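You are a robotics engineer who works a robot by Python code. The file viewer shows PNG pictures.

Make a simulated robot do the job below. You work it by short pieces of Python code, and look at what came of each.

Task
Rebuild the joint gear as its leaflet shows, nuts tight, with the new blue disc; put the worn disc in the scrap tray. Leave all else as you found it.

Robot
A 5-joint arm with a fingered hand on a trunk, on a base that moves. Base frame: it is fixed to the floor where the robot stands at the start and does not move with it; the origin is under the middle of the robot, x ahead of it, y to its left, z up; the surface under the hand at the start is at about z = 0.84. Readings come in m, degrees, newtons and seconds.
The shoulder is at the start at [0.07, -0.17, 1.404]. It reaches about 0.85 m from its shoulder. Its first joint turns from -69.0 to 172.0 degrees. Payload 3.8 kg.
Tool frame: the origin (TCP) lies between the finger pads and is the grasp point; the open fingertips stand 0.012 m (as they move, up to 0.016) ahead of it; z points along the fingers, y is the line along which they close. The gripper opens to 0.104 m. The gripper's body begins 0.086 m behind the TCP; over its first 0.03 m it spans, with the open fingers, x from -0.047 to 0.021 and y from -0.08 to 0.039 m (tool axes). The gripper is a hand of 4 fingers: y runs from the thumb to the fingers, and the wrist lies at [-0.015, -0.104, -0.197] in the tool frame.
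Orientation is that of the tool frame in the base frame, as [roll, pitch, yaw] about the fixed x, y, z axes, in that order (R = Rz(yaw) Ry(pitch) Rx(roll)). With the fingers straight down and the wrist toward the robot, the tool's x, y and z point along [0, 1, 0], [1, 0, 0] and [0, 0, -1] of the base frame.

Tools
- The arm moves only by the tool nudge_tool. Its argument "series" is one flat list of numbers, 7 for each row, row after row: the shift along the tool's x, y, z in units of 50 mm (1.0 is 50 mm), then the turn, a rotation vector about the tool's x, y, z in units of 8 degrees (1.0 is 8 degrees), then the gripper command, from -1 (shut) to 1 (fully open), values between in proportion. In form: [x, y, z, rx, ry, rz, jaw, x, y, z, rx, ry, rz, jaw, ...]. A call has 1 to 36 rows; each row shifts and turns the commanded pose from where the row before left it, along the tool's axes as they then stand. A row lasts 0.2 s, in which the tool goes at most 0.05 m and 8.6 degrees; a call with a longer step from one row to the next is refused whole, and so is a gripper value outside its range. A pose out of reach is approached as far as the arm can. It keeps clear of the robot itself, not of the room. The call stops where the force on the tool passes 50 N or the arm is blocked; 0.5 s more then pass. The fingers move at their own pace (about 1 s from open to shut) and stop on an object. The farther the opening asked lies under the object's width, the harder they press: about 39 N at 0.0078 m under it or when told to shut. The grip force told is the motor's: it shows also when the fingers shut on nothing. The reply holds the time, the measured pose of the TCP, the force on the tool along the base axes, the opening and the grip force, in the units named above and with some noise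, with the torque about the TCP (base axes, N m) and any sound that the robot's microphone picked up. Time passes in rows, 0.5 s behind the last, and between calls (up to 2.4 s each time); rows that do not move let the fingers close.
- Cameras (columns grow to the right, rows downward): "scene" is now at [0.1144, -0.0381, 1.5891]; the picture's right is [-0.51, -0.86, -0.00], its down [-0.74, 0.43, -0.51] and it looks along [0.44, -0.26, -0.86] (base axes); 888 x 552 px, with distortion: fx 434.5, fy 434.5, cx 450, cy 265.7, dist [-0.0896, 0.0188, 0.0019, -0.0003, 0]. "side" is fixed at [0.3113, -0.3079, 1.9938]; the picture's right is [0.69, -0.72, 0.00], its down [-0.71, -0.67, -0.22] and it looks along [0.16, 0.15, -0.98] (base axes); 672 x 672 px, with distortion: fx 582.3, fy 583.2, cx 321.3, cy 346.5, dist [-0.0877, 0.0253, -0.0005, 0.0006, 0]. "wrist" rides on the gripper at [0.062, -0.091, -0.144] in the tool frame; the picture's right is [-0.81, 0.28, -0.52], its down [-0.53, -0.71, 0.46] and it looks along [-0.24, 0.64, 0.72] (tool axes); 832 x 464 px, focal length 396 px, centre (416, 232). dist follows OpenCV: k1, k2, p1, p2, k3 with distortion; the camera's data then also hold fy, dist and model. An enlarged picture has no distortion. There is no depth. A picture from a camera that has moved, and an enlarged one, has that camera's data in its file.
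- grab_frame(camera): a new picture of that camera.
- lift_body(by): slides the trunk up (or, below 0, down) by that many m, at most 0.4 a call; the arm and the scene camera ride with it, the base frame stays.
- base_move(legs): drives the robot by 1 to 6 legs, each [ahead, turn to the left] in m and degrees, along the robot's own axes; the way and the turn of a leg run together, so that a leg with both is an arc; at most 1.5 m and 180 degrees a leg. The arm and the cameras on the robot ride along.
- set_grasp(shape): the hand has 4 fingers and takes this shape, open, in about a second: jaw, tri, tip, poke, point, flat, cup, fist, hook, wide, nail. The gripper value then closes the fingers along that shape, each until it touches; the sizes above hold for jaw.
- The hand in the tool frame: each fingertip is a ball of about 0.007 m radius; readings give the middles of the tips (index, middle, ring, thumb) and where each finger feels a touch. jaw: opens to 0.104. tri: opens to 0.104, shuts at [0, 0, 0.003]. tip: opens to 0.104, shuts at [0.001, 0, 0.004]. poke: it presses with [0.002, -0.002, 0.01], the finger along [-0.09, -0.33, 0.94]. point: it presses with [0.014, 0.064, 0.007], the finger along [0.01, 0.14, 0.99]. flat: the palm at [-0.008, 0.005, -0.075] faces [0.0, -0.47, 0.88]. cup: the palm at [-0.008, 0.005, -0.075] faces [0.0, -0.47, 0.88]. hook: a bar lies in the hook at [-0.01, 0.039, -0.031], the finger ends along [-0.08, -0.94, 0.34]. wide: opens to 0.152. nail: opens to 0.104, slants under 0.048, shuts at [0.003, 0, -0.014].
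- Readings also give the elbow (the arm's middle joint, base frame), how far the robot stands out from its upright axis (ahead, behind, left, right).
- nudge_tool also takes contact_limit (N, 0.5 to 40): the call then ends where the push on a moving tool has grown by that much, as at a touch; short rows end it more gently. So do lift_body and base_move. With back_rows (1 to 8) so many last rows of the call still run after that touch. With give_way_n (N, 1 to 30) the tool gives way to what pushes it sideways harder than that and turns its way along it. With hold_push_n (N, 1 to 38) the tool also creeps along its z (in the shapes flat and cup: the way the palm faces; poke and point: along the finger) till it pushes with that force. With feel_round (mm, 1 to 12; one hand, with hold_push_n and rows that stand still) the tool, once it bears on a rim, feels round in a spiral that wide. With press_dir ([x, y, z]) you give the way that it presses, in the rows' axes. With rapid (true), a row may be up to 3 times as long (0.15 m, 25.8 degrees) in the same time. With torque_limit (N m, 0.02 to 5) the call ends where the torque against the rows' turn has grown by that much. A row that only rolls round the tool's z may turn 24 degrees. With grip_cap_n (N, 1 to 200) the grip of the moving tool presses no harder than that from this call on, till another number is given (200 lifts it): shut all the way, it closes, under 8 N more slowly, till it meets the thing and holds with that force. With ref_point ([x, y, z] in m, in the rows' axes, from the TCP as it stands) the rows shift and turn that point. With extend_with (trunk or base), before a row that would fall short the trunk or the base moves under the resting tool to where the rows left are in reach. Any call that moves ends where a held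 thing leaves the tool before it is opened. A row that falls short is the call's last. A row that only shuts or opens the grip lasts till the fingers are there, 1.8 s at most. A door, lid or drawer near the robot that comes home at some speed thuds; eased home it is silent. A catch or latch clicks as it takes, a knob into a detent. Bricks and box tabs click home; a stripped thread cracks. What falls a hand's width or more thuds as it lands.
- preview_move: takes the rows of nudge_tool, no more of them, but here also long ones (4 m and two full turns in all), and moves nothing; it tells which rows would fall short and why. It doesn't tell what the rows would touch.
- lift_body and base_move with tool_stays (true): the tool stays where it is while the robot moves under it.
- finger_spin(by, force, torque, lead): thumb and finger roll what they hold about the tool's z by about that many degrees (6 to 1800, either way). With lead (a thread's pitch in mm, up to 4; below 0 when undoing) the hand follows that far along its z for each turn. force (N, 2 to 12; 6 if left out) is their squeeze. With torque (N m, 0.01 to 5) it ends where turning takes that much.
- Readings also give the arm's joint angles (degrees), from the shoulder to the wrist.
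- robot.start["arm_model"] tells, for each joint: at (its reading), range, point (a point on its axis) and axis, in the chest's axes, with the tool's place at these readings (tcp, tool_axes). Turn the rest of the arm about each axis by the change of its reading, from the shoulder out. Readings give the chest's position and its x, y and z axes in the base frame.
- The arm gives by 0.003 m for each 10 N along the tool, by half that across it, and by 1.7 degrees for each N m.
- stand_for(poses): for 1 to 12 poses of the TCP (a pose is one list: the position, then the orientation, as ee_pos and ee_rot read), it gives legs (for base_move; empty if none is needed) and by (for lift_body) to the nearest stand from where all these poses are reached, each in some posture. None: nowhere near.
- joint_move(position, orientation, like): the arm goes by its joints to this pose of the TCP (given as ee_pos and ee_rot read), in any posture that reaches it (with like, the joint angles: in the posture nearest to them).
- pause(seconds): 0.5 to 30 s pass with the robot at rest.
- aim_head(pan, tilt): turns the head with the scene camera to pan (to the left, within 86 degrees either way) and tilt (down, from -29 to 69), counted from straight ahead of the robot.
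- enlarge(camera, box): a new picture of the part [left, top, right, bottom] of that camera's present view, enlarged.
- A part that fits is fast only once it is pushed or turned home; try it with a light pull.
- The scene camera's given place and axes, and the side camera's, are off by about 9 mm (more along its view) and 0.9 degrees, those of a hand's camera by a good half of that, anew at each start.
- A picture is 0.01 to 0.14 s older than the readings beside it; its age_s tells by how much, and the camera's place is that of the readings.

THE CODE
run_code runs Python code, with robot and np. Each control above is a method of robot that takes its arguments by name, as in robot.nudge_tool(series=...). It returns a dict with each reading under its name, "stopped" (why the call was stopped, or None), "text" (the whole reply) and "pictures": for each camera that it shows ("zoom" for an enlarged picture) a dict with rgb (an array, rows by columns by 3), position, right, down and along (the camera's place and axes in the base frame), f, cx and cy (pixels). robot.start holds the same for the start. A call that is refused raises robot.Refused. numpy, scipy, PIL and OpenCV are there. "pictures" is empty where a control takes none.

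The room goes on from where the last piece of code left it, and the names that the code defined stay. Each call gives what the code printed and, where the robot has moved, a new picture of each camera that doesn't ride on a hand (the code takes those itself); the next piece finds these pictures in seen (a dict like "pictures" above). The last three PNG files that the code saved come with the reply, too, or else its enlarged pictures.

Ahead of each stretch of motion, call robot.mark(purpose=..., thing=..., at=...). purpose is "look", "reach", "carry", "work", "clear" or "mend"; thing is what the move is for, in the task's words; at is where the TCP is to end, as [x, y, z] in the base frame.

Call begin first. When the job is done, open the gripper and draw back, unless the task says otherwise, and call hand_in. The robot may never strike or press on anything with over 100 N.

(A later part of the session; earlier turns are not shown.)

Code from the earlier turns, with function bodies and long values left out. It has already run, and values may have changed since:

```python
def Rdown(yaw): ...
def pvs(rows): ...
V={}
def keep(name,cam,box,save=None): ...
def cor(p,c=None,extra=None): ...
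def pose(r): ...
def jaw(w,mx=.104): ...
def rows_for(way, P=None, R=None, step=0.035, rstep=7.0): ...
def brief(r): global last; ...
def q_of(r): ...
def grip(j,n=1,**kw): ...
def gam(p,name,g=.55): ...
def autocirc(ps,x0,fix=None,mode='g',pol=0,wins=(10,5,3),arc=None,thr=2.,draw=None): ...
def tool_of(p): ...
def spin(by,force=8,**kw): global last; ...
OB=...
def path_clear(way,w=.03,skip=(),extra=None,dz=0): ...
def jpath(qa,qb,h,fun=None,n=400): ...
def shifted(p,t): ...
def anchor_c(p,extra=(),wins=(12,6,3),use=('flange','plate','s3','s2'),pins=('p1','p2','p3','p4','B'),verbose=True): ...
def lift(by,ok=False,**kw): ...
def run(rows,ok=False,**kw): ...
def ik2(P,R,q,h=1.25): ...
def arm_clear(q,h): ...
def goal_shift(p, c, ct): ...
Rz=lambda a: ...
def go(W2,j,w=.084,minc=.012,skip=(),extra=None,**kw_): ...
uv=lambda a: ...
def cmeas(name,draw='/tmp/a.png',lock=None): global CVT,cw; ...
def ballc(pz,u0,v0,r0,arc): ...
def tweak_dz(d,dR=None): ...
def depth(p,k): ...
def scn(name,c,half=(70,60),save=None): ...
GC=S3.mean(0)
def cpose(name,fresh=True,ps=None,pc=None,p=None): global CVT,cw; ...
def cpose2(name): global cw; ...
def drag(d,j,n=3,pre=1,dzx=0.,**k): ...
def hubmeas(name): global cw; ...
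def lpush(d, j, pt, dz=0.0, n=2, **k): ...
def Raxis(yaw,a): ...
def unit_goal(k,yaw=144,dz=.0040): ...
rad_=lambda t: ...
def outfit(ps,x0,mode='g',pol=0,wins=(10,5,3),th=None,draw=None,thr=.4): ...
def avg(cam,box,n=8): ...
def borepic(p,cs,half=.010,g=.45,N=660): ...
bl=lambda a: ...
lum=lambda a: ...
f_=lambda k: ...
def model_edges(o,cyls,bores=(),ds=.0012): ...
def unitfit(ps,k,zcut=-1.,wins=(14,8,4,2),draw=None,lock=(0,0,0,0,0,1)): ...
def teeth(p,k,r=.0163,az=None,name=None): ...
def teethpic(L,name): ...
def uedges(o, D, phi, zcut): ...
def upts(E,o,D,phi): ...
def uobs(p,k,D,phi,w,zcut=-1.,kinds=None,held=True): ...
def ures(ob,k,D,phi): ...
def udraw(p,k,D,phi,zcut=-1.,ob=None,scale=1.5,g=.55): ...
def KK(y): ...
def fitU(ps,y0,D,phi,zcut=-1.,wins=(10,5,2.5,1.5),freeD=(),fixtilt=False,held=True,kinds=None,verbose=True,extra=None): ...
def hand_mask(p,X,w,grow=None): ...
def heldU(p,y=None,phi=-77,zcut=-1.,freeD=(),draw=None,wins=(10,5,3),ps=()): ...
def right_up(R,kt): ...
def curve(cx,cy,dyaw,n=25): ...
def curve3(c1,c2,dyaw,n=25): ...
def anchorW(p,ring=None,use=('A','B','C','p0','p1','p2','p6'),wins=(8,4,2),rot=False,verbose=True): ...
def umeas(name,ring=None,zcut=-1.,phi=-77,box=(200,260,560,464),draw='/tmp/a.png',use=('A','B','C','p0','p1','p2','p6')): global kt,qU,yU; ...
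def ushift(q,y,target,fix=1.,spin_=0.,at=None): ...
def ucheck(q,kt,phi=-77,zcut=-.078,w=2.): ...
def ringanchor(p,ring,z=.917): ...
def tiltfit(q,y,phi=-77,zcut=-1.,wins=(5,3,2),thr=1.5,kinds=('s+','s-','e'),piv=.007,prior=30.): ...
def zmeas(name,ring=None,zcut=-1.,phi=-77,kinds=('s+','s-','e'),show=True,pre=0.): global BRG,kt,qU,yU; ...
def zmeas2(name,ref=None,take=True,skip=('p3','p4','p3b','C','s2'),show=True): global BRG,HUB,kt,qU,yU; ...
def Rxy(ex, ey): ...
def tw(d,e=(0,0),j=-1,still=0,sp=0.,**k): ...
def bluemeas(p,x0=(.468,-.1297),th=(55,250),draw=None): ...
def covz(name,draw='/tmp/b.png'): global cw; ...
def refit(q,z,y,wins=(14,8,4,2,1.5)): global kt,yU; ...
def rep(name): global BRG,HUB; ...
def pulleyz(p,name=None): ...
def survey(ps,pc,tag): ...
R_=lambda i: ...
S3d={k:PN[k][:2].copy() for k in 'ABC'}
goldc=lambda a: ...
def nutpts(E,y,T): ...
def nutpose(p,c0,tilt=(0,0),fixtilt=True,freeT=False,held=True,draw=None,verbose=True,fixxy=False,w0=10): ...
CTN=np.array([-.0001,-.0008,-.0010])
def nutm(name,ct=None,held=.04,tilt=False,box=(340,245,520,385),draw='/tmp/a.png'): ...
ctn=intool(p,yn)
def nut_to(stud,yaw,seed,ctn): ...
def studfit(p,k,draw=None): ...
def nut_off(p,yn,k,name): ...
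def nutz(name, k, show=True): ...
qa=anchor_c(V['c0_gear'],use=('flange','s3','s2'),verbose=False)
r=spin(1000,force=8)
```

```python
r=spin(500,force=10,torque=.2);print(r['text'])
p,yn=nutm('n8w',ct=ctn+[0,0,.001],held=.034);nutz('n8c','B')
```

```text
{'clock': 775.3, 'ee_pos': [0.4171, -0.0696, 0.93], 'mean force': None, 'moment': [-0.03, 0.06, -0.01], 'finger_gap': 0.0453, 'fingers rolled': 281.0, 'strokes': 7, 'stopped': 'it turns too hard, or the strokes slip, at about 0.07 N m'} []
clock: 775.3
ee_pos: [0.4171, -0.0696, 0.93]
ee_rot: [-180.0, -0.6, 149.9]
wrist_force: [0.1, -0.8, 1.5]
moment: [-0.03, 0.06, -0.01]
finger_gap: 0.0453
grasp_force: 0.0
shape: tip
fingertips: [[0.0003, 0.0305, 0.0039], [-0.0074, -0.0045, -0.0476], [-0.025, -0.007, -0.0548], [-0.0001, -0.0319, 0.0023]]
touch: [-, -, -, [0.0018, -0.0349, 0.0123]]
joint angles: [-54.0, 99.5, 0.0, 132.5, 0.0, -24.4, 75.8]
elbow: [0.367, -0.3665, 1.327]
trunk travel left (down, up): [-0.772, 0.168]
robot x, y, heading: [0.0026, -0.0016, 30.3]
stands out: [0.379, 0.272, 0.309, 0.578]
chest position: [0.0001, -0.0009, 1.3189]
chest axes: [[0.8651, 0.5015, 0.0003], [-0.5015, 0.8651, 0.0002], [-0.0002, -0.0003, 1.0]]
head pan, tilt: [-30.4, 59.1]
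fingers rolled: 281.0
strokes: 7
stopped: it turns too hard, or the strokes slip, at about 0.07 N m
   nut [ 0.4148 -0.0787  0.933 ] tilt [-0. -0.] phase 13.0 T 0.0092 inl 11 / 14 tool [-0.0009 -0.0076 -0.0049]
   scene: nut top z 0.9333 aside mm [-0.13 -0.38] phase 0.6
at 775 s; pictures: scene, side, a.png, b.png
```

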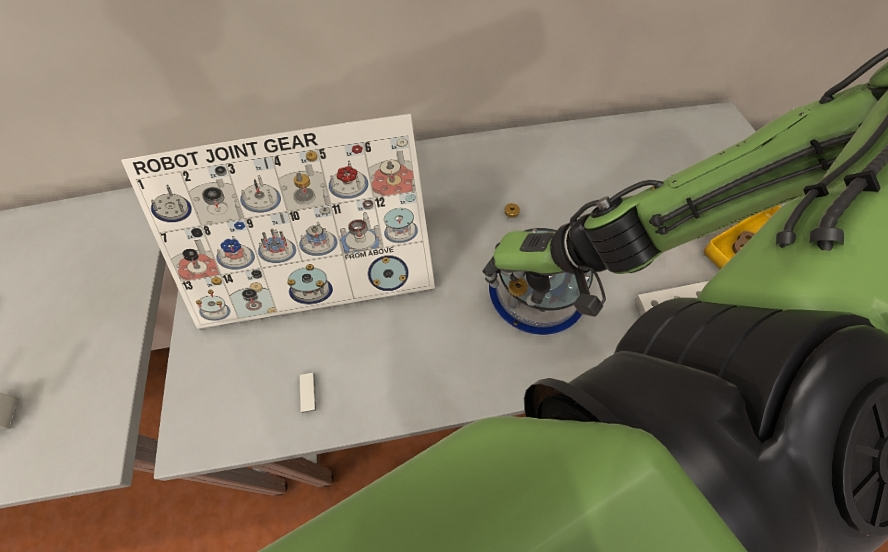

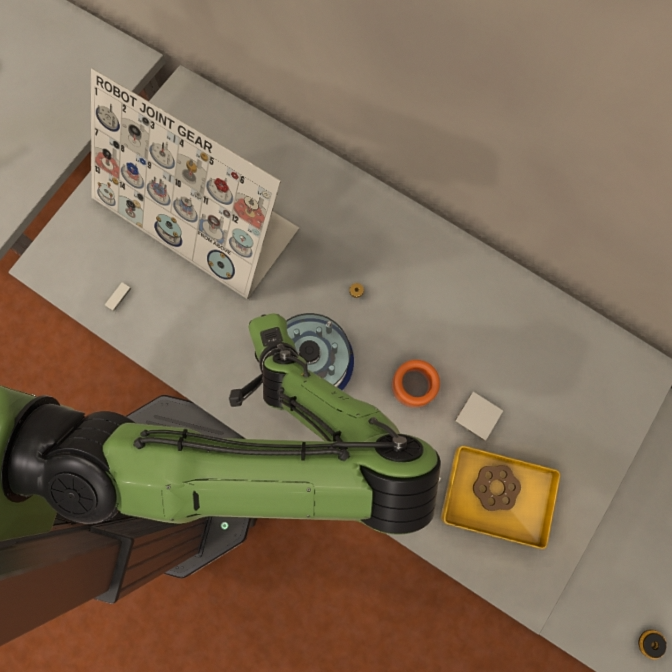

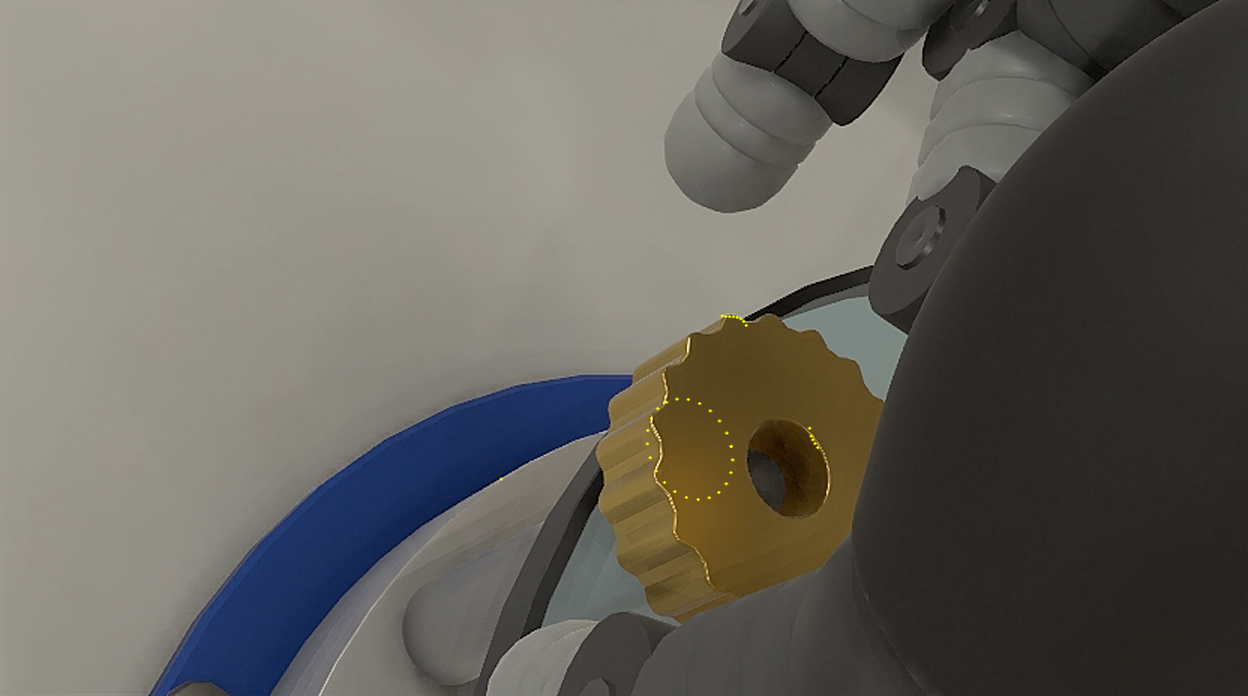

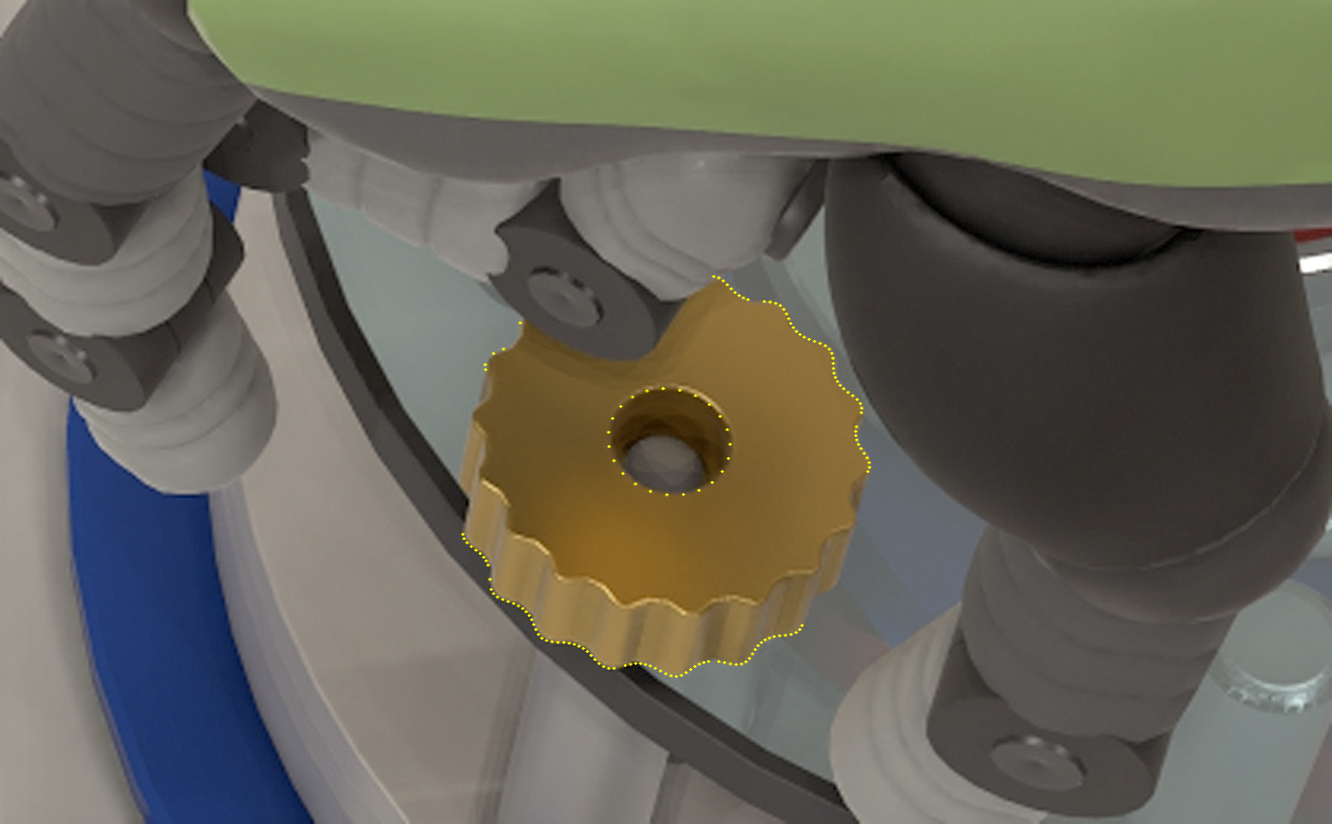

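```python
p=keep('n8s','side',(262,306,358,402));gam(p,'/tmp/a.png',.7)
autocirc([p],[*GC,.867,.0754],fix={2:.867,3:.0754},wins=(8,4,2),arc=(-130,20))
for k in 'AC': x=autocirc([p],[*S3d[k],.9275,.003],fix={2:.9275,3:.003},pol=-1,wins=(6,3,2),thr=.8);print(k,((x[:2]-S3d[k])*1000).round(2))
gam(V['n8ca'],'/tmp/b.png',.7)
for yaw in (120,125,130,135,140,145,150):
    q_,h_,e=ik2(np.r_[S3d['B'],.935],Rdown(yaw),q_of(last),1.32);print(yaw,q_.round(1),round(h_,4),round(e,2))
```

```text
circ [ 0.4684 -0.1313  0.867   0.0754] inliers 72 / 81
   circ [ 0.535  -0.1194  0.9275  0.003 ] inliers 120 / 120
A [0.01 0.01]
Traceback (most recent call last):
  File "code338", line 3, in <module>
    for k in 'AC': x=autocirc([p],[*S3d[k],.9275,.003],fix={2:.9275,3:.003},pol=-1,wins=(6,3,2),thr=.8);print(k,((x[:2]-S3d[k])*1000).round(2))
                     ~~~~~~~~^^^^^^^^^^^^^^^^^^^^^^^^^^^^^^^^^^^^^^^^^^^^^^^^^^^^^^^^^^^^^^^^^^^^^^^^^^
  File "code35", line 35, in autocirc
    s=least_squares(f,x[free],x_scale=.001,loss='cauchy',f_scale=.03*w+.02); x[free]=s.x
  File "code35", line 33, in f
    z=x.copy();z[free]=y;Q=O+D*((z[2]-O[:,2])/D[:,2])[:,None]
                                      ~^^^^^
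IndexError: too many indices for array: array is 1-dimensional, but 2 were indexed
at 775 s; pictures: a.png
```

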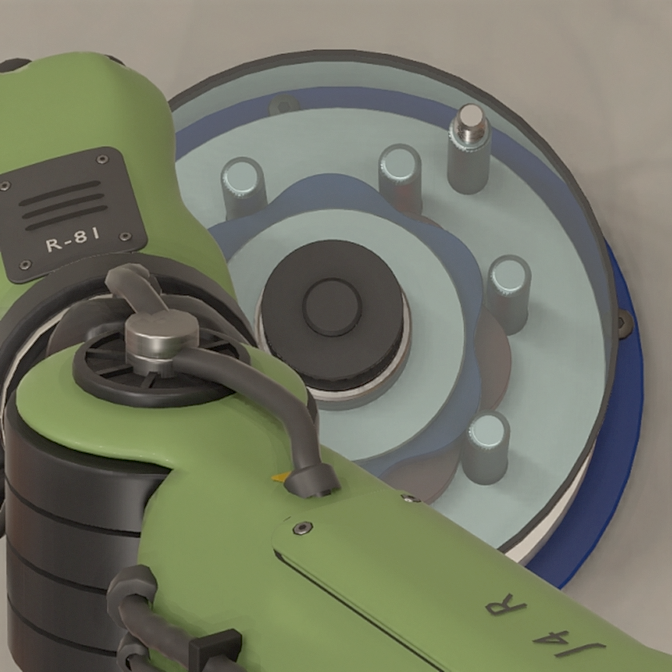

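```python
for k,seed in (('B',q_of(last)),('C',[-53,70.5,114.3,-24.2,70.2]),('A',[-51.5,104.5,114.4,-15.1,92.4])):
    out=[]
    for yaw in (115,120,125,130,135,140,145,150,160,170):
        q_,h_,e=ik2(np.r_[S3d[k],.935],Rdown(yaw),np.array(seed,float),1.35);out.append((yaw,round(h_,4),round(e,1)))
    print(k,out)
p=keep('n9w','wrist',(340,245,560,400));yn=nutpose(p,np.r_[S3d['B'],.9345],held=.046,w0=30,draw='/tmp/a.png');print(goal_shift(p,yn[:3],[0,-.0012,.0])*1000,tool_of(p)[0])
```

```text
B [(115, 1.2915, 4.0), (120, 1.295, 0.0), (125, 1.3039, 0.0), (130, 1.3121, 0.0), (135, 1.3192, 0.0), (140, 1.3249, 0.0), (145, 1.3293, 0.0), (150, 1.3326, 0.0), (160, 1.3362, 0.0), (170, 1.3366, 0.0)]
C [(115, 1.4215, 0.0), (120, 1.4216, 0.0), (125, 1.4211, 0.0), (130, 1.4201, 0.0), (135, 1.4186, 0.0), (140, 1.4167, 0.0), (145, 1.4145, 0.0), (150, 1.4119, 0.0), (160, 1.4062, 0.0), (170, 1.3999, 0.0)]
A [(115, 1.3231, 0.0), (120, 1.3245, 0.0), (125, 1.3261, 0.0), (130, 1.3275, 0.0), (135, 1.3283, 0.0), (140, 1.3285, 0.0), (145, 1.3279, 0.0), (150, 1.3265, 0.0), (160, 1.3217, 0.0), (170, 1.3144, 0.0)]
   nut [ 0.4253 -0.0808  0.9324] tilt [-0.  0.] phase 0.2 T 0.0092 inl 65 / 87 tool [-0.011  -0.0042 -0.0045]
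[ 8.0454 -8.135   4.3381] [ 0.4179 -0.0716  0.928 ]
at 775 s; pictures: a.png
```

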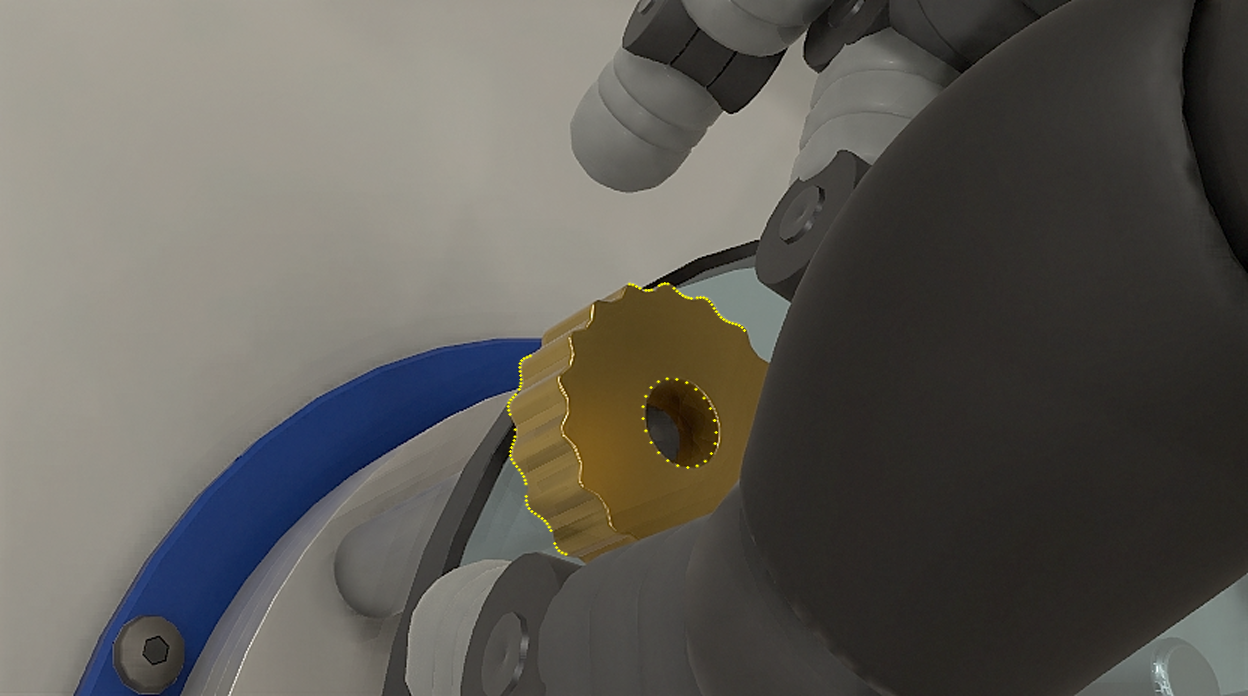

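```python
robot.mark(purpose='work',thing='thumb nut',at=[*map(float,S3d['B']),.934])
CTT=np.array([0,-.0010,-.0005])
Pn=np.r_[S3d['B']+[.0007,.0007],.9345]      # as the arm's readings put it
R=Rdown(168);qg,hg,e=ik2(Pn-R@CTT,R,q_of(last),1.336);print(qg,hg)
lift(hg-last['chest position'][2])
W=jpath(q_of(last),qg,last['chest position'][2]);print([ (w[0].round(4).tolist()) for w in W])
go(W,jaw(.042),w=.046,skip=('gear','plate','studB'),minc=.008)
p,yn=nutm('n10w',ct=CTT,held=.042);print(goal_shift(p,yn[:3],CTT)*1000)
```

```text
[-55.663  104.7442 123.843   -6.2979  64.9931] 1.3339975334092635
clock: 776.2 | ee_pos: [0.4192, -0.0698, 0.9446] | ee_rot: [179.8, -0.7, 149.9] | wrist_force: [-0.3, 0.3, -1.3] | moment: [0.03, 0.04, 0.0] | finger_gap: 0.044 | grasp_force: 0.0 | fingertips: [[0.0003, 0.0305, 0.0039], [-0.0074, -0.0045, -0.0476], [-0.025, -0.007, -0.0548], [0.0006, -0.0307, 0.0032]] | joint angles: [-53.9, 99.0, 0.0, 132.4, 0.0, -24.3, 75.4] | chest position: [0.0017, -0.0006, 1.3354]
[[0.4183, -0.0707, 0.9453], [0.4213, -0.0726, 0.941], [0.4242, -0.075, 0.9377], [0.4272, -0.0778, 0.9354]]
   path 3 {'pulley': 0.024} end [ 0.4272 -0.0778  0.9354]
clock: 777.2 | ee_pos: [0.429, -0.0779, 0.9349] | ee_rot: [179.9, 0.0, 168.1] | wrist_force: [0.3, 0.0, 0.8] | moment: [-0.02, 0.03, 0.02] | finger_gap: 0.0409 | grasp_force: 0.0 | fingertips: [[-0.0003, 0.0283, 0.0049], [-0.0074, -0.0045, -0.0476], [-0.025, -0.007, -0.0548], [-0.0007, -0.0287, 0.0034]] | joint angles: [-55.6, 104.7, 0.0, 123.8, 0.0, -6.1, 65.0] | joints allow a turn about the tool's z of: [10.0, -10.0] | chest position: [0.0016, -0.0005, 1.3356]
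   nut [ 0.4243 -0.0808  0.9346] tilt [-0. -0.] phase 0.7 T 0.0092 inl 154 / 176 tool [ 0.0026 -0.0029  0.0002]
[-2.8938 -1.3349 -0.6699]
at 777 s; pictures: scene, side, a.png
```

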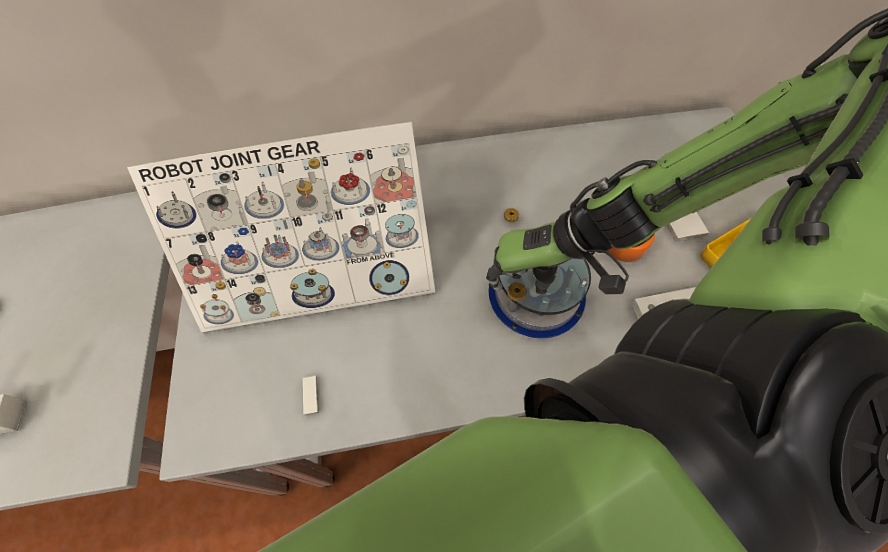

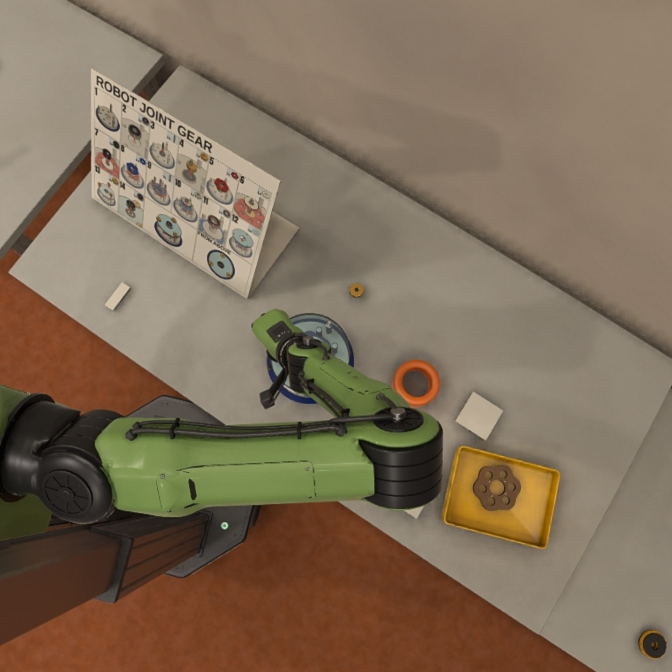

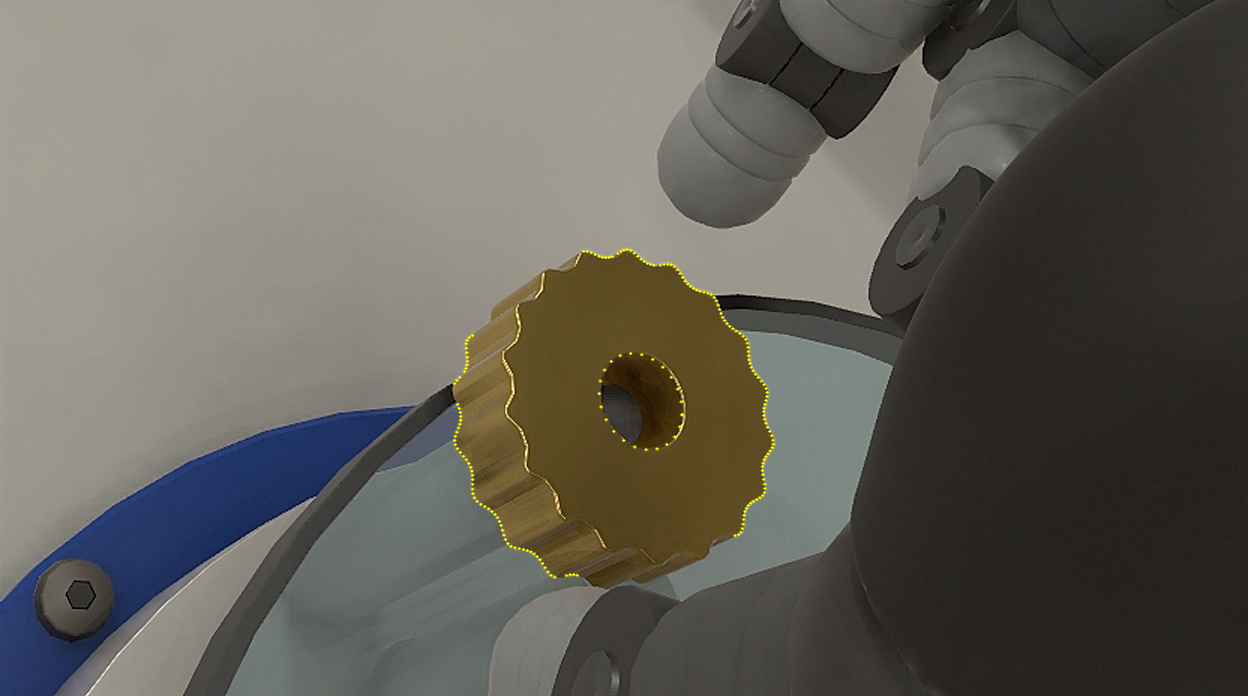

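```python
dz=tw((-.0028,-.0013),j=jaw(.036))
p,yn=nutm('n11w',ct=CTT,held=.036);d=goal_shift(p,yn[:3],CTT);print(d*1000)
assert np.abs(d).max()<.0018
grip(-1,3,grip_cap_n=22)
p,yn=nutm('n12w',ct=CTT,held=True)
```

```text
dz mm -1.91
clock: 777.8 | ee_pos: [0.4253, -0.079, 0.9335] | ee_rot: [179.9, 0.1, 168.0] | wrist_force: [0.0, -0.4, 0.2] | moment: [-0.01, -0.01, 0.0] | finger_gap: 0.0357 | grasp_force: 0.0 | fingertips: [[0.0, 0.026, 0.0036], [-0.0087, -0.0039, -0.0477], [-0.025, -0.007, -0.0548], [0.0003, -0.0254, 0.0021]] | joint angles: [-55.9, 104.1, 0.0, 124.0, 0.0, -6.5, 64.4] | joints allow a turn about the tool's z of: [10.0, -10.0] | chest position: [0.0013, -0.0007, 1.3356]
   nut [ 0.4251 -0.0803  0.9339] tilt [-0. -0.] phase 0.6 T 0.0092 inl 121 / 149 tool [-0.0003 -0.0002 -0.0019]
[0.5025 0.7348 1.3828]
clock: 779.5 | ee_pos: [0.4258, -0.079, 0.9332] | ee_rot: [179.9, -0.1, 167.8] | wrist_force: [2.3, 0.6, -0.2] | mean force: [0.87, 0.46, 0.21] | moment: [0.01, 0.0, -0.06] | finger_gap: 0.0222 | grasp_force: 22.2 | fingertips: [[0.0014, 0.0183, 0.0039], [-0.0075, -0.0037, -0.0556], [-0.0248, -0.0059, -0.0636], [-0.0002, -0.0201, 0.0028]] | touch: [[0.0019, 0.0143, 0.0038], -, -, [0.0019, -0.0154, 0.0026]] | joint angles: [-55.9, 104.0, 0.0, 124.1, 0.0, -6.7, 64.4] | joints allow a turn about the tool's z of: [10.0, -10.0] | chest position: [0.002, -0.0005, 1.3356]
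   nut [ 0.4251 -0.0803  0.9339] tilt [-0. -0.] phase 0.9 T 0.0092 inl 94 / 123 tool [ 0.0001 -0.0003 -0.0022]
at 779 s; pictures: scene, side, a.png
```

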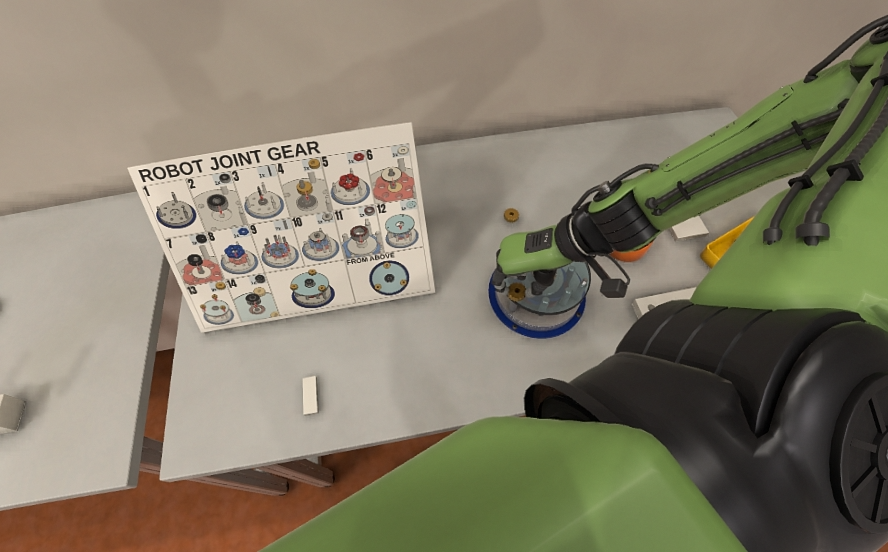

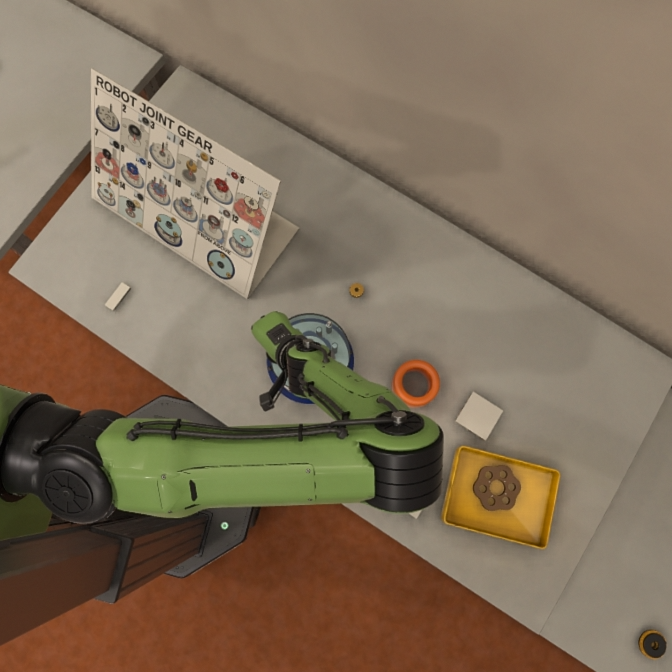

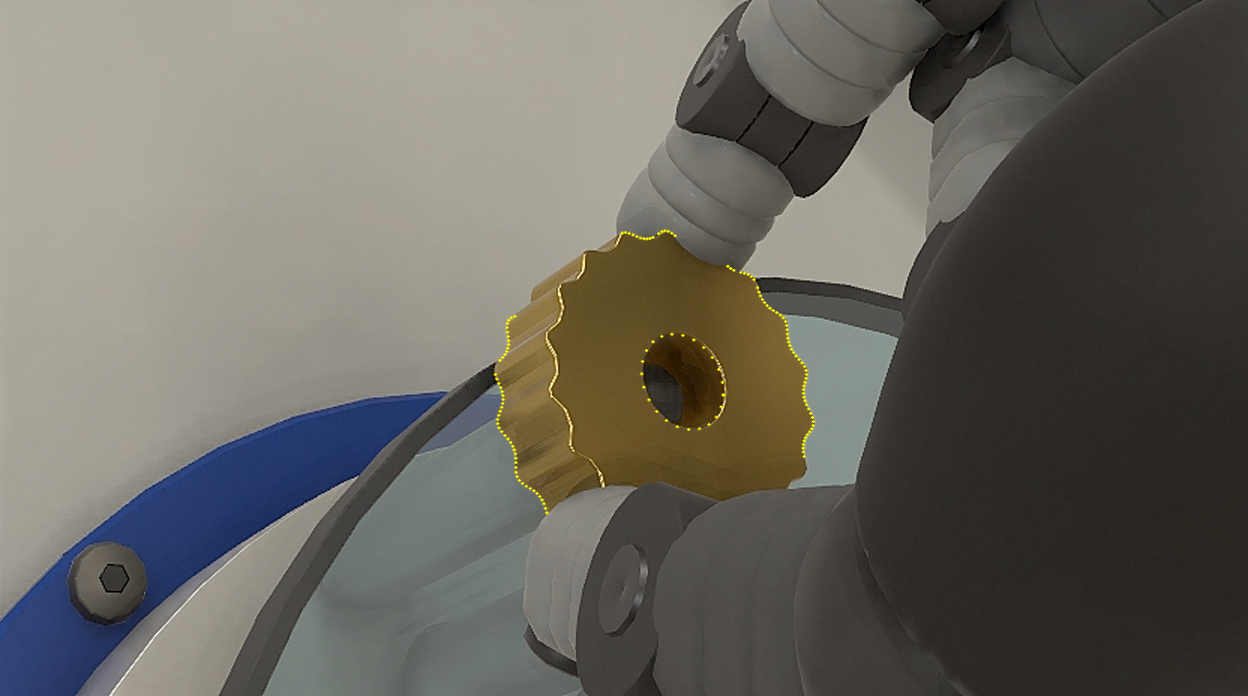

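```python
def snug(deg,limit,step=1.5):
    n=int(round(deg/step));P,R=pose(last);way=[]
    for i in range(1,n+1):
        dR=Rz(-step*i);way.append((P+[0,0,tweak_dz((0,0),dR)[0]],dR@R,-1))
    rows=rows_for(way,P,R);assert pvs(rows)=='None',pvs(rows);print('   dz',round((way[-1][0][2]-P[2])*1000,2));run(rows,ok=True,torque_limit=limit)
    print([l for l in last['text'].split('\n') if 'sound' in l or 'heard' in l or 'crack' in l or 'click' in l])
snug(12,.18)
p,yn=nutm('n13w',ct=CTT,held=True)
```

```text
dz 1.77
clock: 782.4 | ee_pos: [0.4255, -0.0794, 0.9335] | ee_rot: [180.0, 0.0, 156.3] | wrist_force: [2.0, 1.5, -0.1] | moment: [-0.01, 0.0, 0.19] | finger_gap: 0.0206 | grasp_force: 21.9 | fingertips: [[-0.0001, 0.0181, 0.0047], [-0.008, -0.0021, -0.0587], [-0.0254, -0.0049, -0.0663], [0.0024, -0.0203, 0.0032]] | touch: [[-0.0012, 0.0149, 0.0039], -, -, [0.0029, -0.0156, 0.0031]] | joint angles: [-54.9, 99.7, 0.0, 128.0, 0.0, -16.8, 70.0] | joints allow a turn about the tool's z of: [0.0, -30.0] | chest position: [0.0021, -0.0002, 1.3349] | stopped in row 8: the torque grew by the amount asked; the commanded pose is now the measured one
[]
   nut [ 0.4252 -0.0812  0.9347] tilt [-0.  0.] phase 8.1 T 0.0092 inl 103 / 118 tool [-0.0001  0.0001 -0.0018]
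at 782 s; pictures: scene, side, a.png
```

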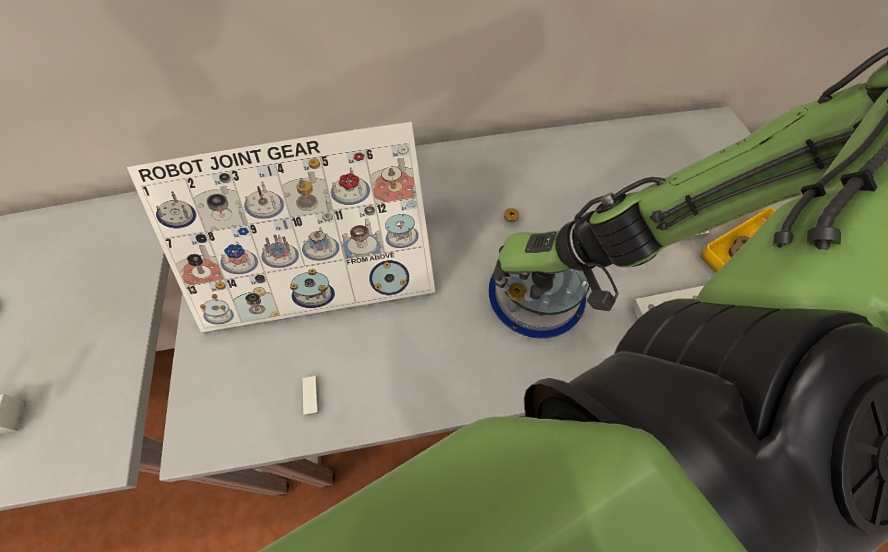

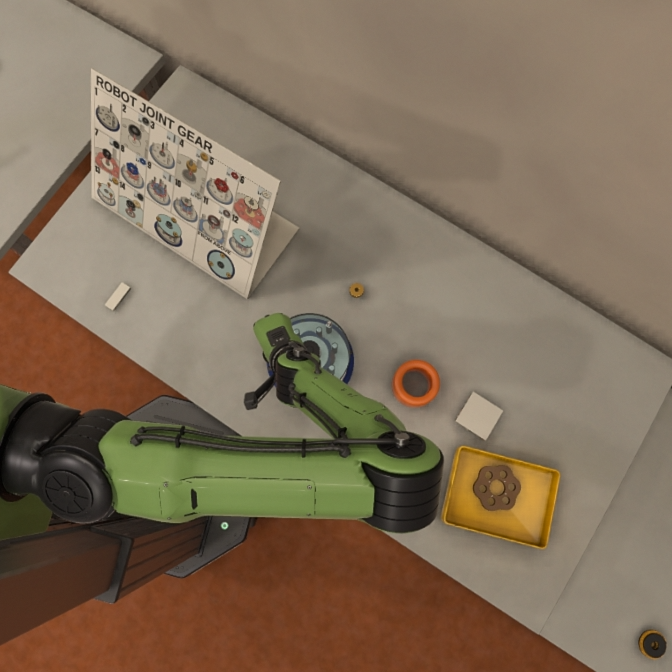

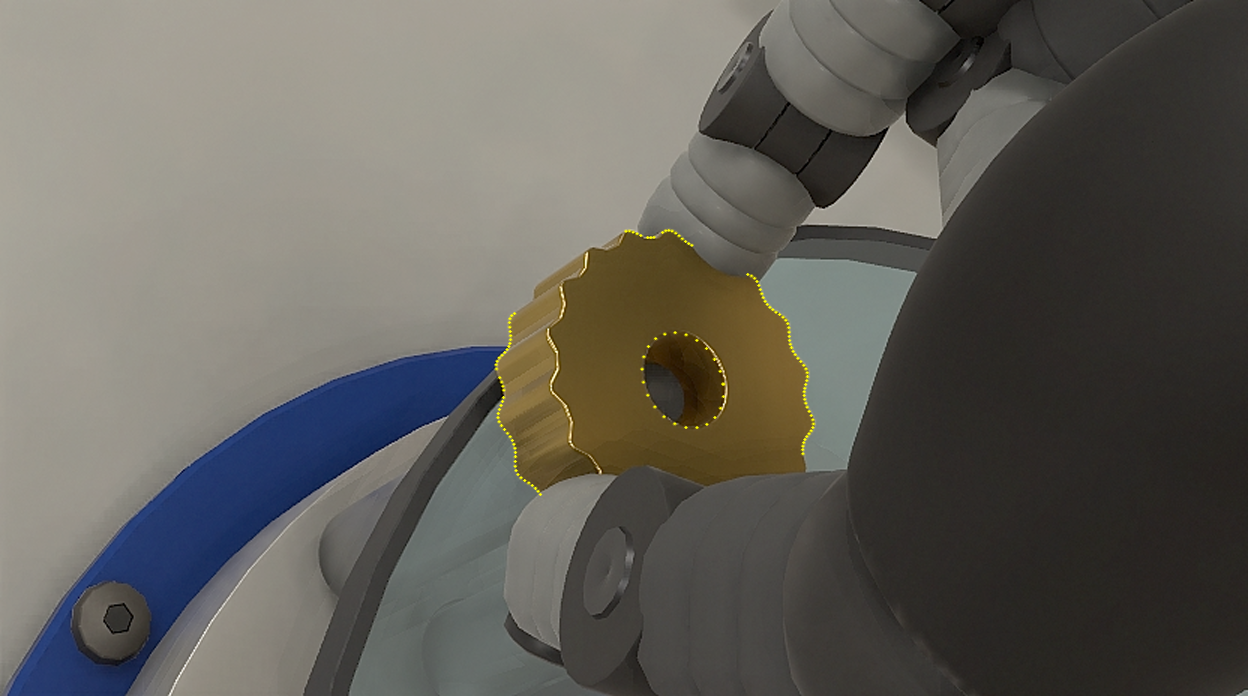

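```python
r=robot.pause(seconds=.5);brief(r)
robot.mark(purpose='clear',thing='thumb nut',at=[*map(float,S3d['B']),.97])
grip(jaw(.042),1)
p,yn=nutm('n14w',ct=CTT,held=.042);nutz('n14c','B')
```

```text
clock: 782.9 | ee_pos: [0.4254, -0.0794, 0.9335] | ee_rot: [180.0, 0.0, 156.3] | wrist_force: [2.6, 0.6, -0.8] | mean force: [2.81, 0.78, 0.08] | moment: [0.04, -0.01, 0.19] | finger_gap: 0.0206 | grasp_force: 21.7 | fingertips: [[-0.0001, 0.0181, 0.0047], [-0.008, -0.0021, -0.0587], [-0.0254, -0.0049, -0.0663], [0.0023, -0.0188, 0.0033]] | touch: [[-0.0015, 0.0146, 0.004], -, -, [0.0021, -0.0148, 0.0037]] | joint angles: [-54.9, 99.7, 0.0, 128.0, 0.0, -16.9, 70.1] | chest position: [0.0007, 0.001, 1.3335]
clock: 784.4 | ee_pos: [0.4253, -0.079, 0.9344] | ee_rot: [179.8, 0.0, 156.0] | wrist_force: [0.0, -0.4, 1.0] | mean force: [0.73, 0.28, -0.52] | moment: [0.04, 0.0, -0.06] | finger_gap: 0.0411 | grasp_force: 0.0 | fingertips: [[0.0002, 0.0279, 0.0037], [-0.0084, -0.0043, -0.0483], [-0.0247, -0.0068, -0.0556], [-0.0002, -0.0297, 0.0031]] | joint angles: [-54.9, 99.6, 0.0, 128.2, 0.0, -17.2, 70.2] | joints allow a turn about the tool's z of: [0.0, -30.0] | chest position: [0.0004, -0.0005, 1.3345]
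   nut [ 0.4256 -0.0792  0.9337] tilt [-0. -0.] phase 8.8 T 0.0092 inl 145 / 166 tool [-0.0009  0.0007 -0.0016]
   scene: nut top z 0.9332 aside mm [-0.17 -0.5 ] phase 8.8
at 784 s; pictures: scene, side, a.png, b.png
```

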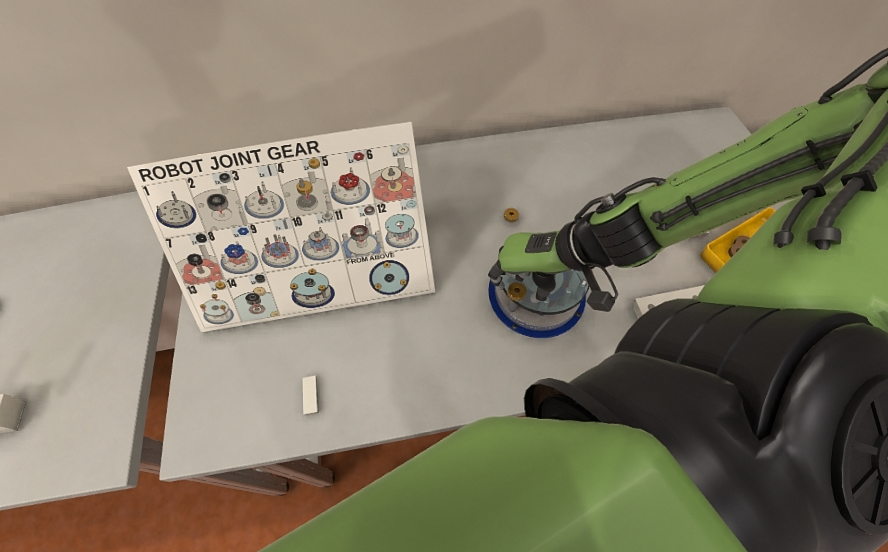

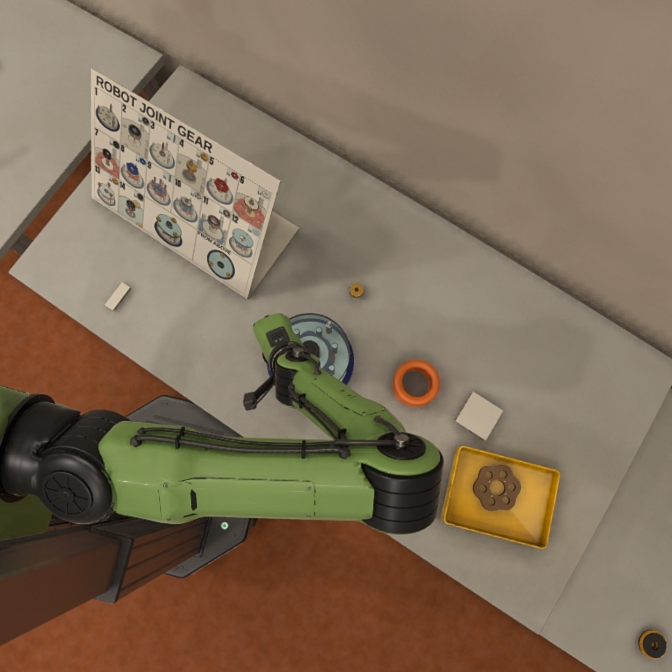

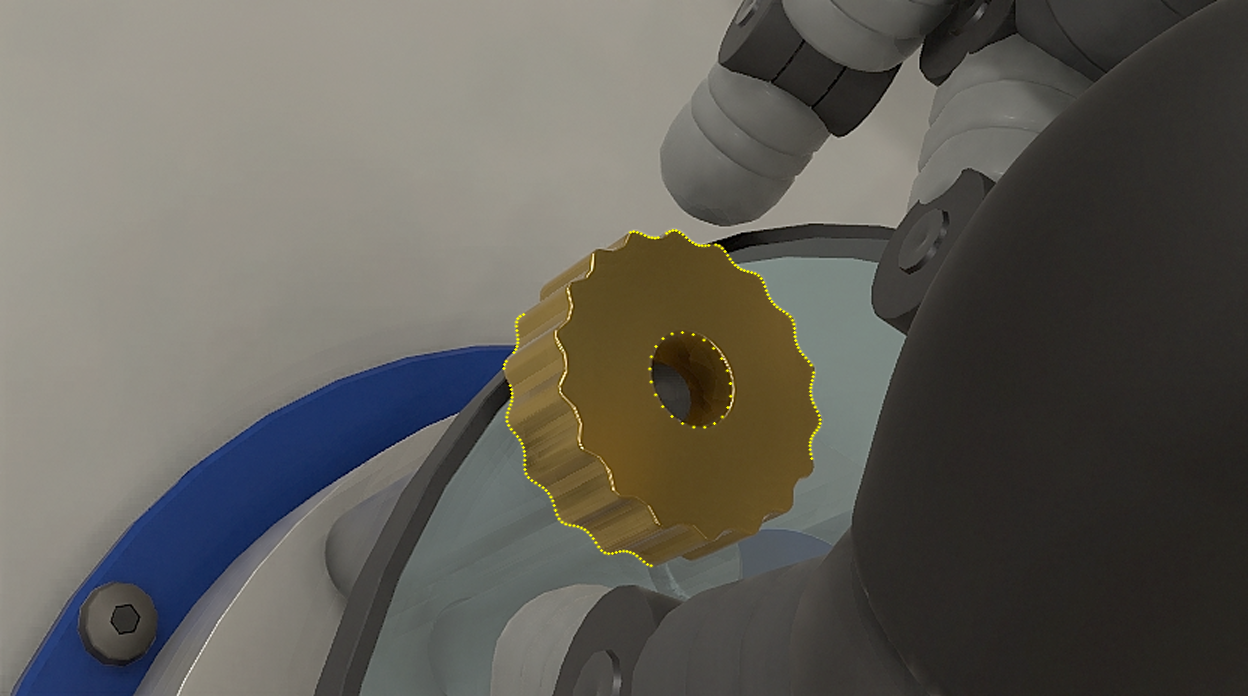

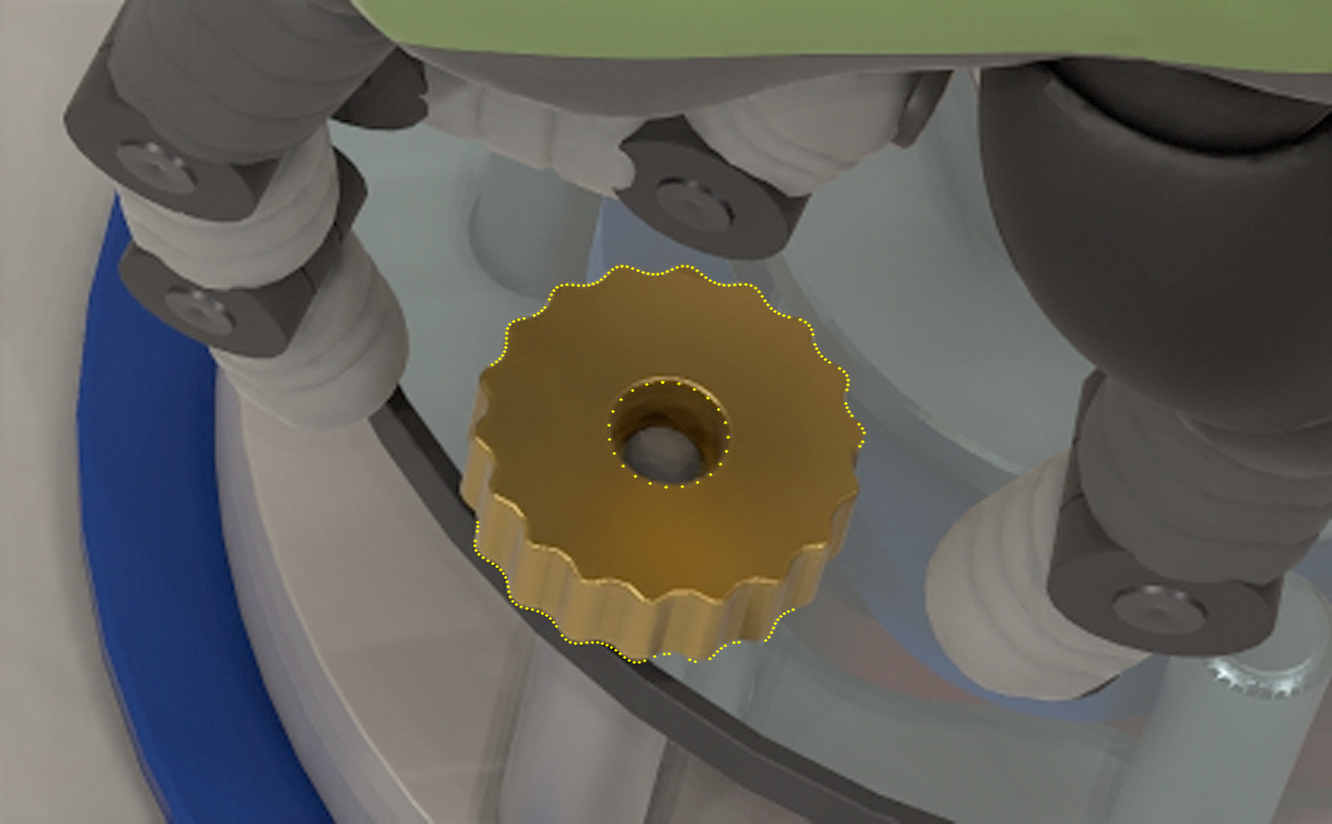

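```python
OB['nutB']=('c',S3d['B'].copy(),.015,.935)
PA=np.array([.6392,-.0997,.856]);R=Rdown(146);qg,hg,e=ik2(PA-R@CTN,R,np.array([-50,125,90,10,100.]),1.18);print(qg,hg,e)
for hh in (1.36,1.365,1.37):
    W=jpath(q_of(last),qg,hh);print(hh,path_clear(W,.044),[w[0][2].round(3) for w in W],arm_clear(qg,hg))
```

```text
[-46.3384 121.2273  94.7007  13.2627 101.2608] 1.1558746414775853 1.986726672302984e-13
1.36 {'gear': 0.027, 'studB': 0.029, 'pulley': 0.015, 'nutB': 0.017} [np.float64(0.959), np.float64(0.963), np.float64(0.97), np.float64(0.982), np.float64(0.997), np.float64(1.015), np.float64(1.036), np.float64(1.059)] (0.09, 'gear')
1.365 {'gear': 0.032, 'studB': 0.033, 'pulley': 0.019, 'nutB': 0.022} [np.float64(0.964), np.float64(0.968), np.float64(0.975), np.float64(0.987), np.float64(1.002), np.float64(1.02), np.float64(1.041), np.float64(1.064)] (0.09, 'gear')
1.37 {'gear': 0.037, 'studB': 0.037, 'pulley': 0.024, 'nutB': 0.026} [np.float64(0.969), np.float64(0.973), np.float64(0.98), np.float64(0.992), np.float64(1.007), np.float64(1.025), np.float64(1.046), np.float64(1.069)] (0.09, 'gear')
at 784 s; pictures: none, as the robot has not moved
```

```python
robot.mark(purpose='reach',thing='thumb nut',at=[.640,-.0995,.855])
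lift(1.366-last['chest position'][2])
W=jpath(q_of(last),qg,last['chest position'][2]);go(W,jaw(.044),w=.044)
lift(hg+.028-last['chest position'][2])
p=keep('n15w','wrist',(300,210,540,400));yn=nutpose(p,PA,held=.044,w0=24,verbose=False);yn=nutpose(p,yn[:3],held=.044,draw='/tmp/a.png');d=goal_shift(p,yn[:3],CTN);print(d*1000,tool_of(p)[0])
gam(keep('n15s','side',(262,306,358,402)),'/tmp/b.png',.7)
```

```text
clock: 785.5 | ee_pos: [0.4263, -0.0787, 0.9653] | ee_rot: [179.8, 0.0, 156.0] | wrist_force: [-0.3, -0.5, 0.2] | moment: [0.02, 0.02, -0.01] | finger_gap: 0.0411 | grasp_force: 0.0 | fingertips: [[0.0002, 0.0279, 0.0037], [-0.0079, -0.004, -0.0467], [-0.0247, -0.0068, -0.0556], [-0.0002, -0.0297, 0.0031]] | joint angles: [-54.9, 99.6, 0.0, 128.2, 0.0, -17.2, 70.2] | chest position: [0.0018, 0.0001, 1.3658]
   path 7 {'gear': 0.033, 'studB': 0.033, 'pulley': 0.02, 'nutB': 0.022} end [ 0.6396 -0.099   1.0649]
clock: 787.3 | ee_pos: [0.6409, -0.0981, 1.0651] | ee_rot: [179.9, 0.1, 146.2] | wrist_force: [-0.7, -0.3, -0.5] | moment: [0.01, -0.01, 0.0] | finger_gap: 0.0426 | grasp_force: 0.1 | fingertips: [[-0.0005, 0.0286, 0.0045], [-0.0079, -0.004, -0.0467], [-0.0247, -0.0068, -0.0556], [-0.0006, -0.0303, 0.0025]] | joint angles: [-46.2, 121.3, 0.0, 94.6, 0.0, 13.4, 101.4] | joints allow a turn about the tool's z of: [0.0, 0.0] | chest position: [0.0001, 0.0004, 1.3657]
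clock: 789.9 | ee_pos: [0.6412, -0.0973, 0.8858] | ee_rot: [179.9, 0.2, 146.2] | wrist_force: [-0.4, -0.5, -0.2] | moment: [-0.02, -0.02, 0.01] | finger_gap: 0.0426 | grasp_force: 0.1 | fingertips: [[-0.0005, 0.0286, 0.0045], [-0.0079, -0.004, -0.0467], [-0.0247, -0.0068, -0.0556], [-0.0006, -0.0303, 0.0025]] | joint angles: [-46.3, 121.2, 0.0, 94.7, 0.0, 13.2, 101.2] | chest position: [0.0009, 0.0003, 1.1853]
   nut [ 0.6381 -0.0997  0.8568] tilt [-0. -0.] phase 5.5 T 0.0092 inl 151 / 186 tool [ 0.0017 -0.0015  0.0277]
[ -1.822    0.446  -28.6718] [ 0.6403 -0.0994  0.8845]
at 790 s; pictures: scene, side, a.png, b.png
```

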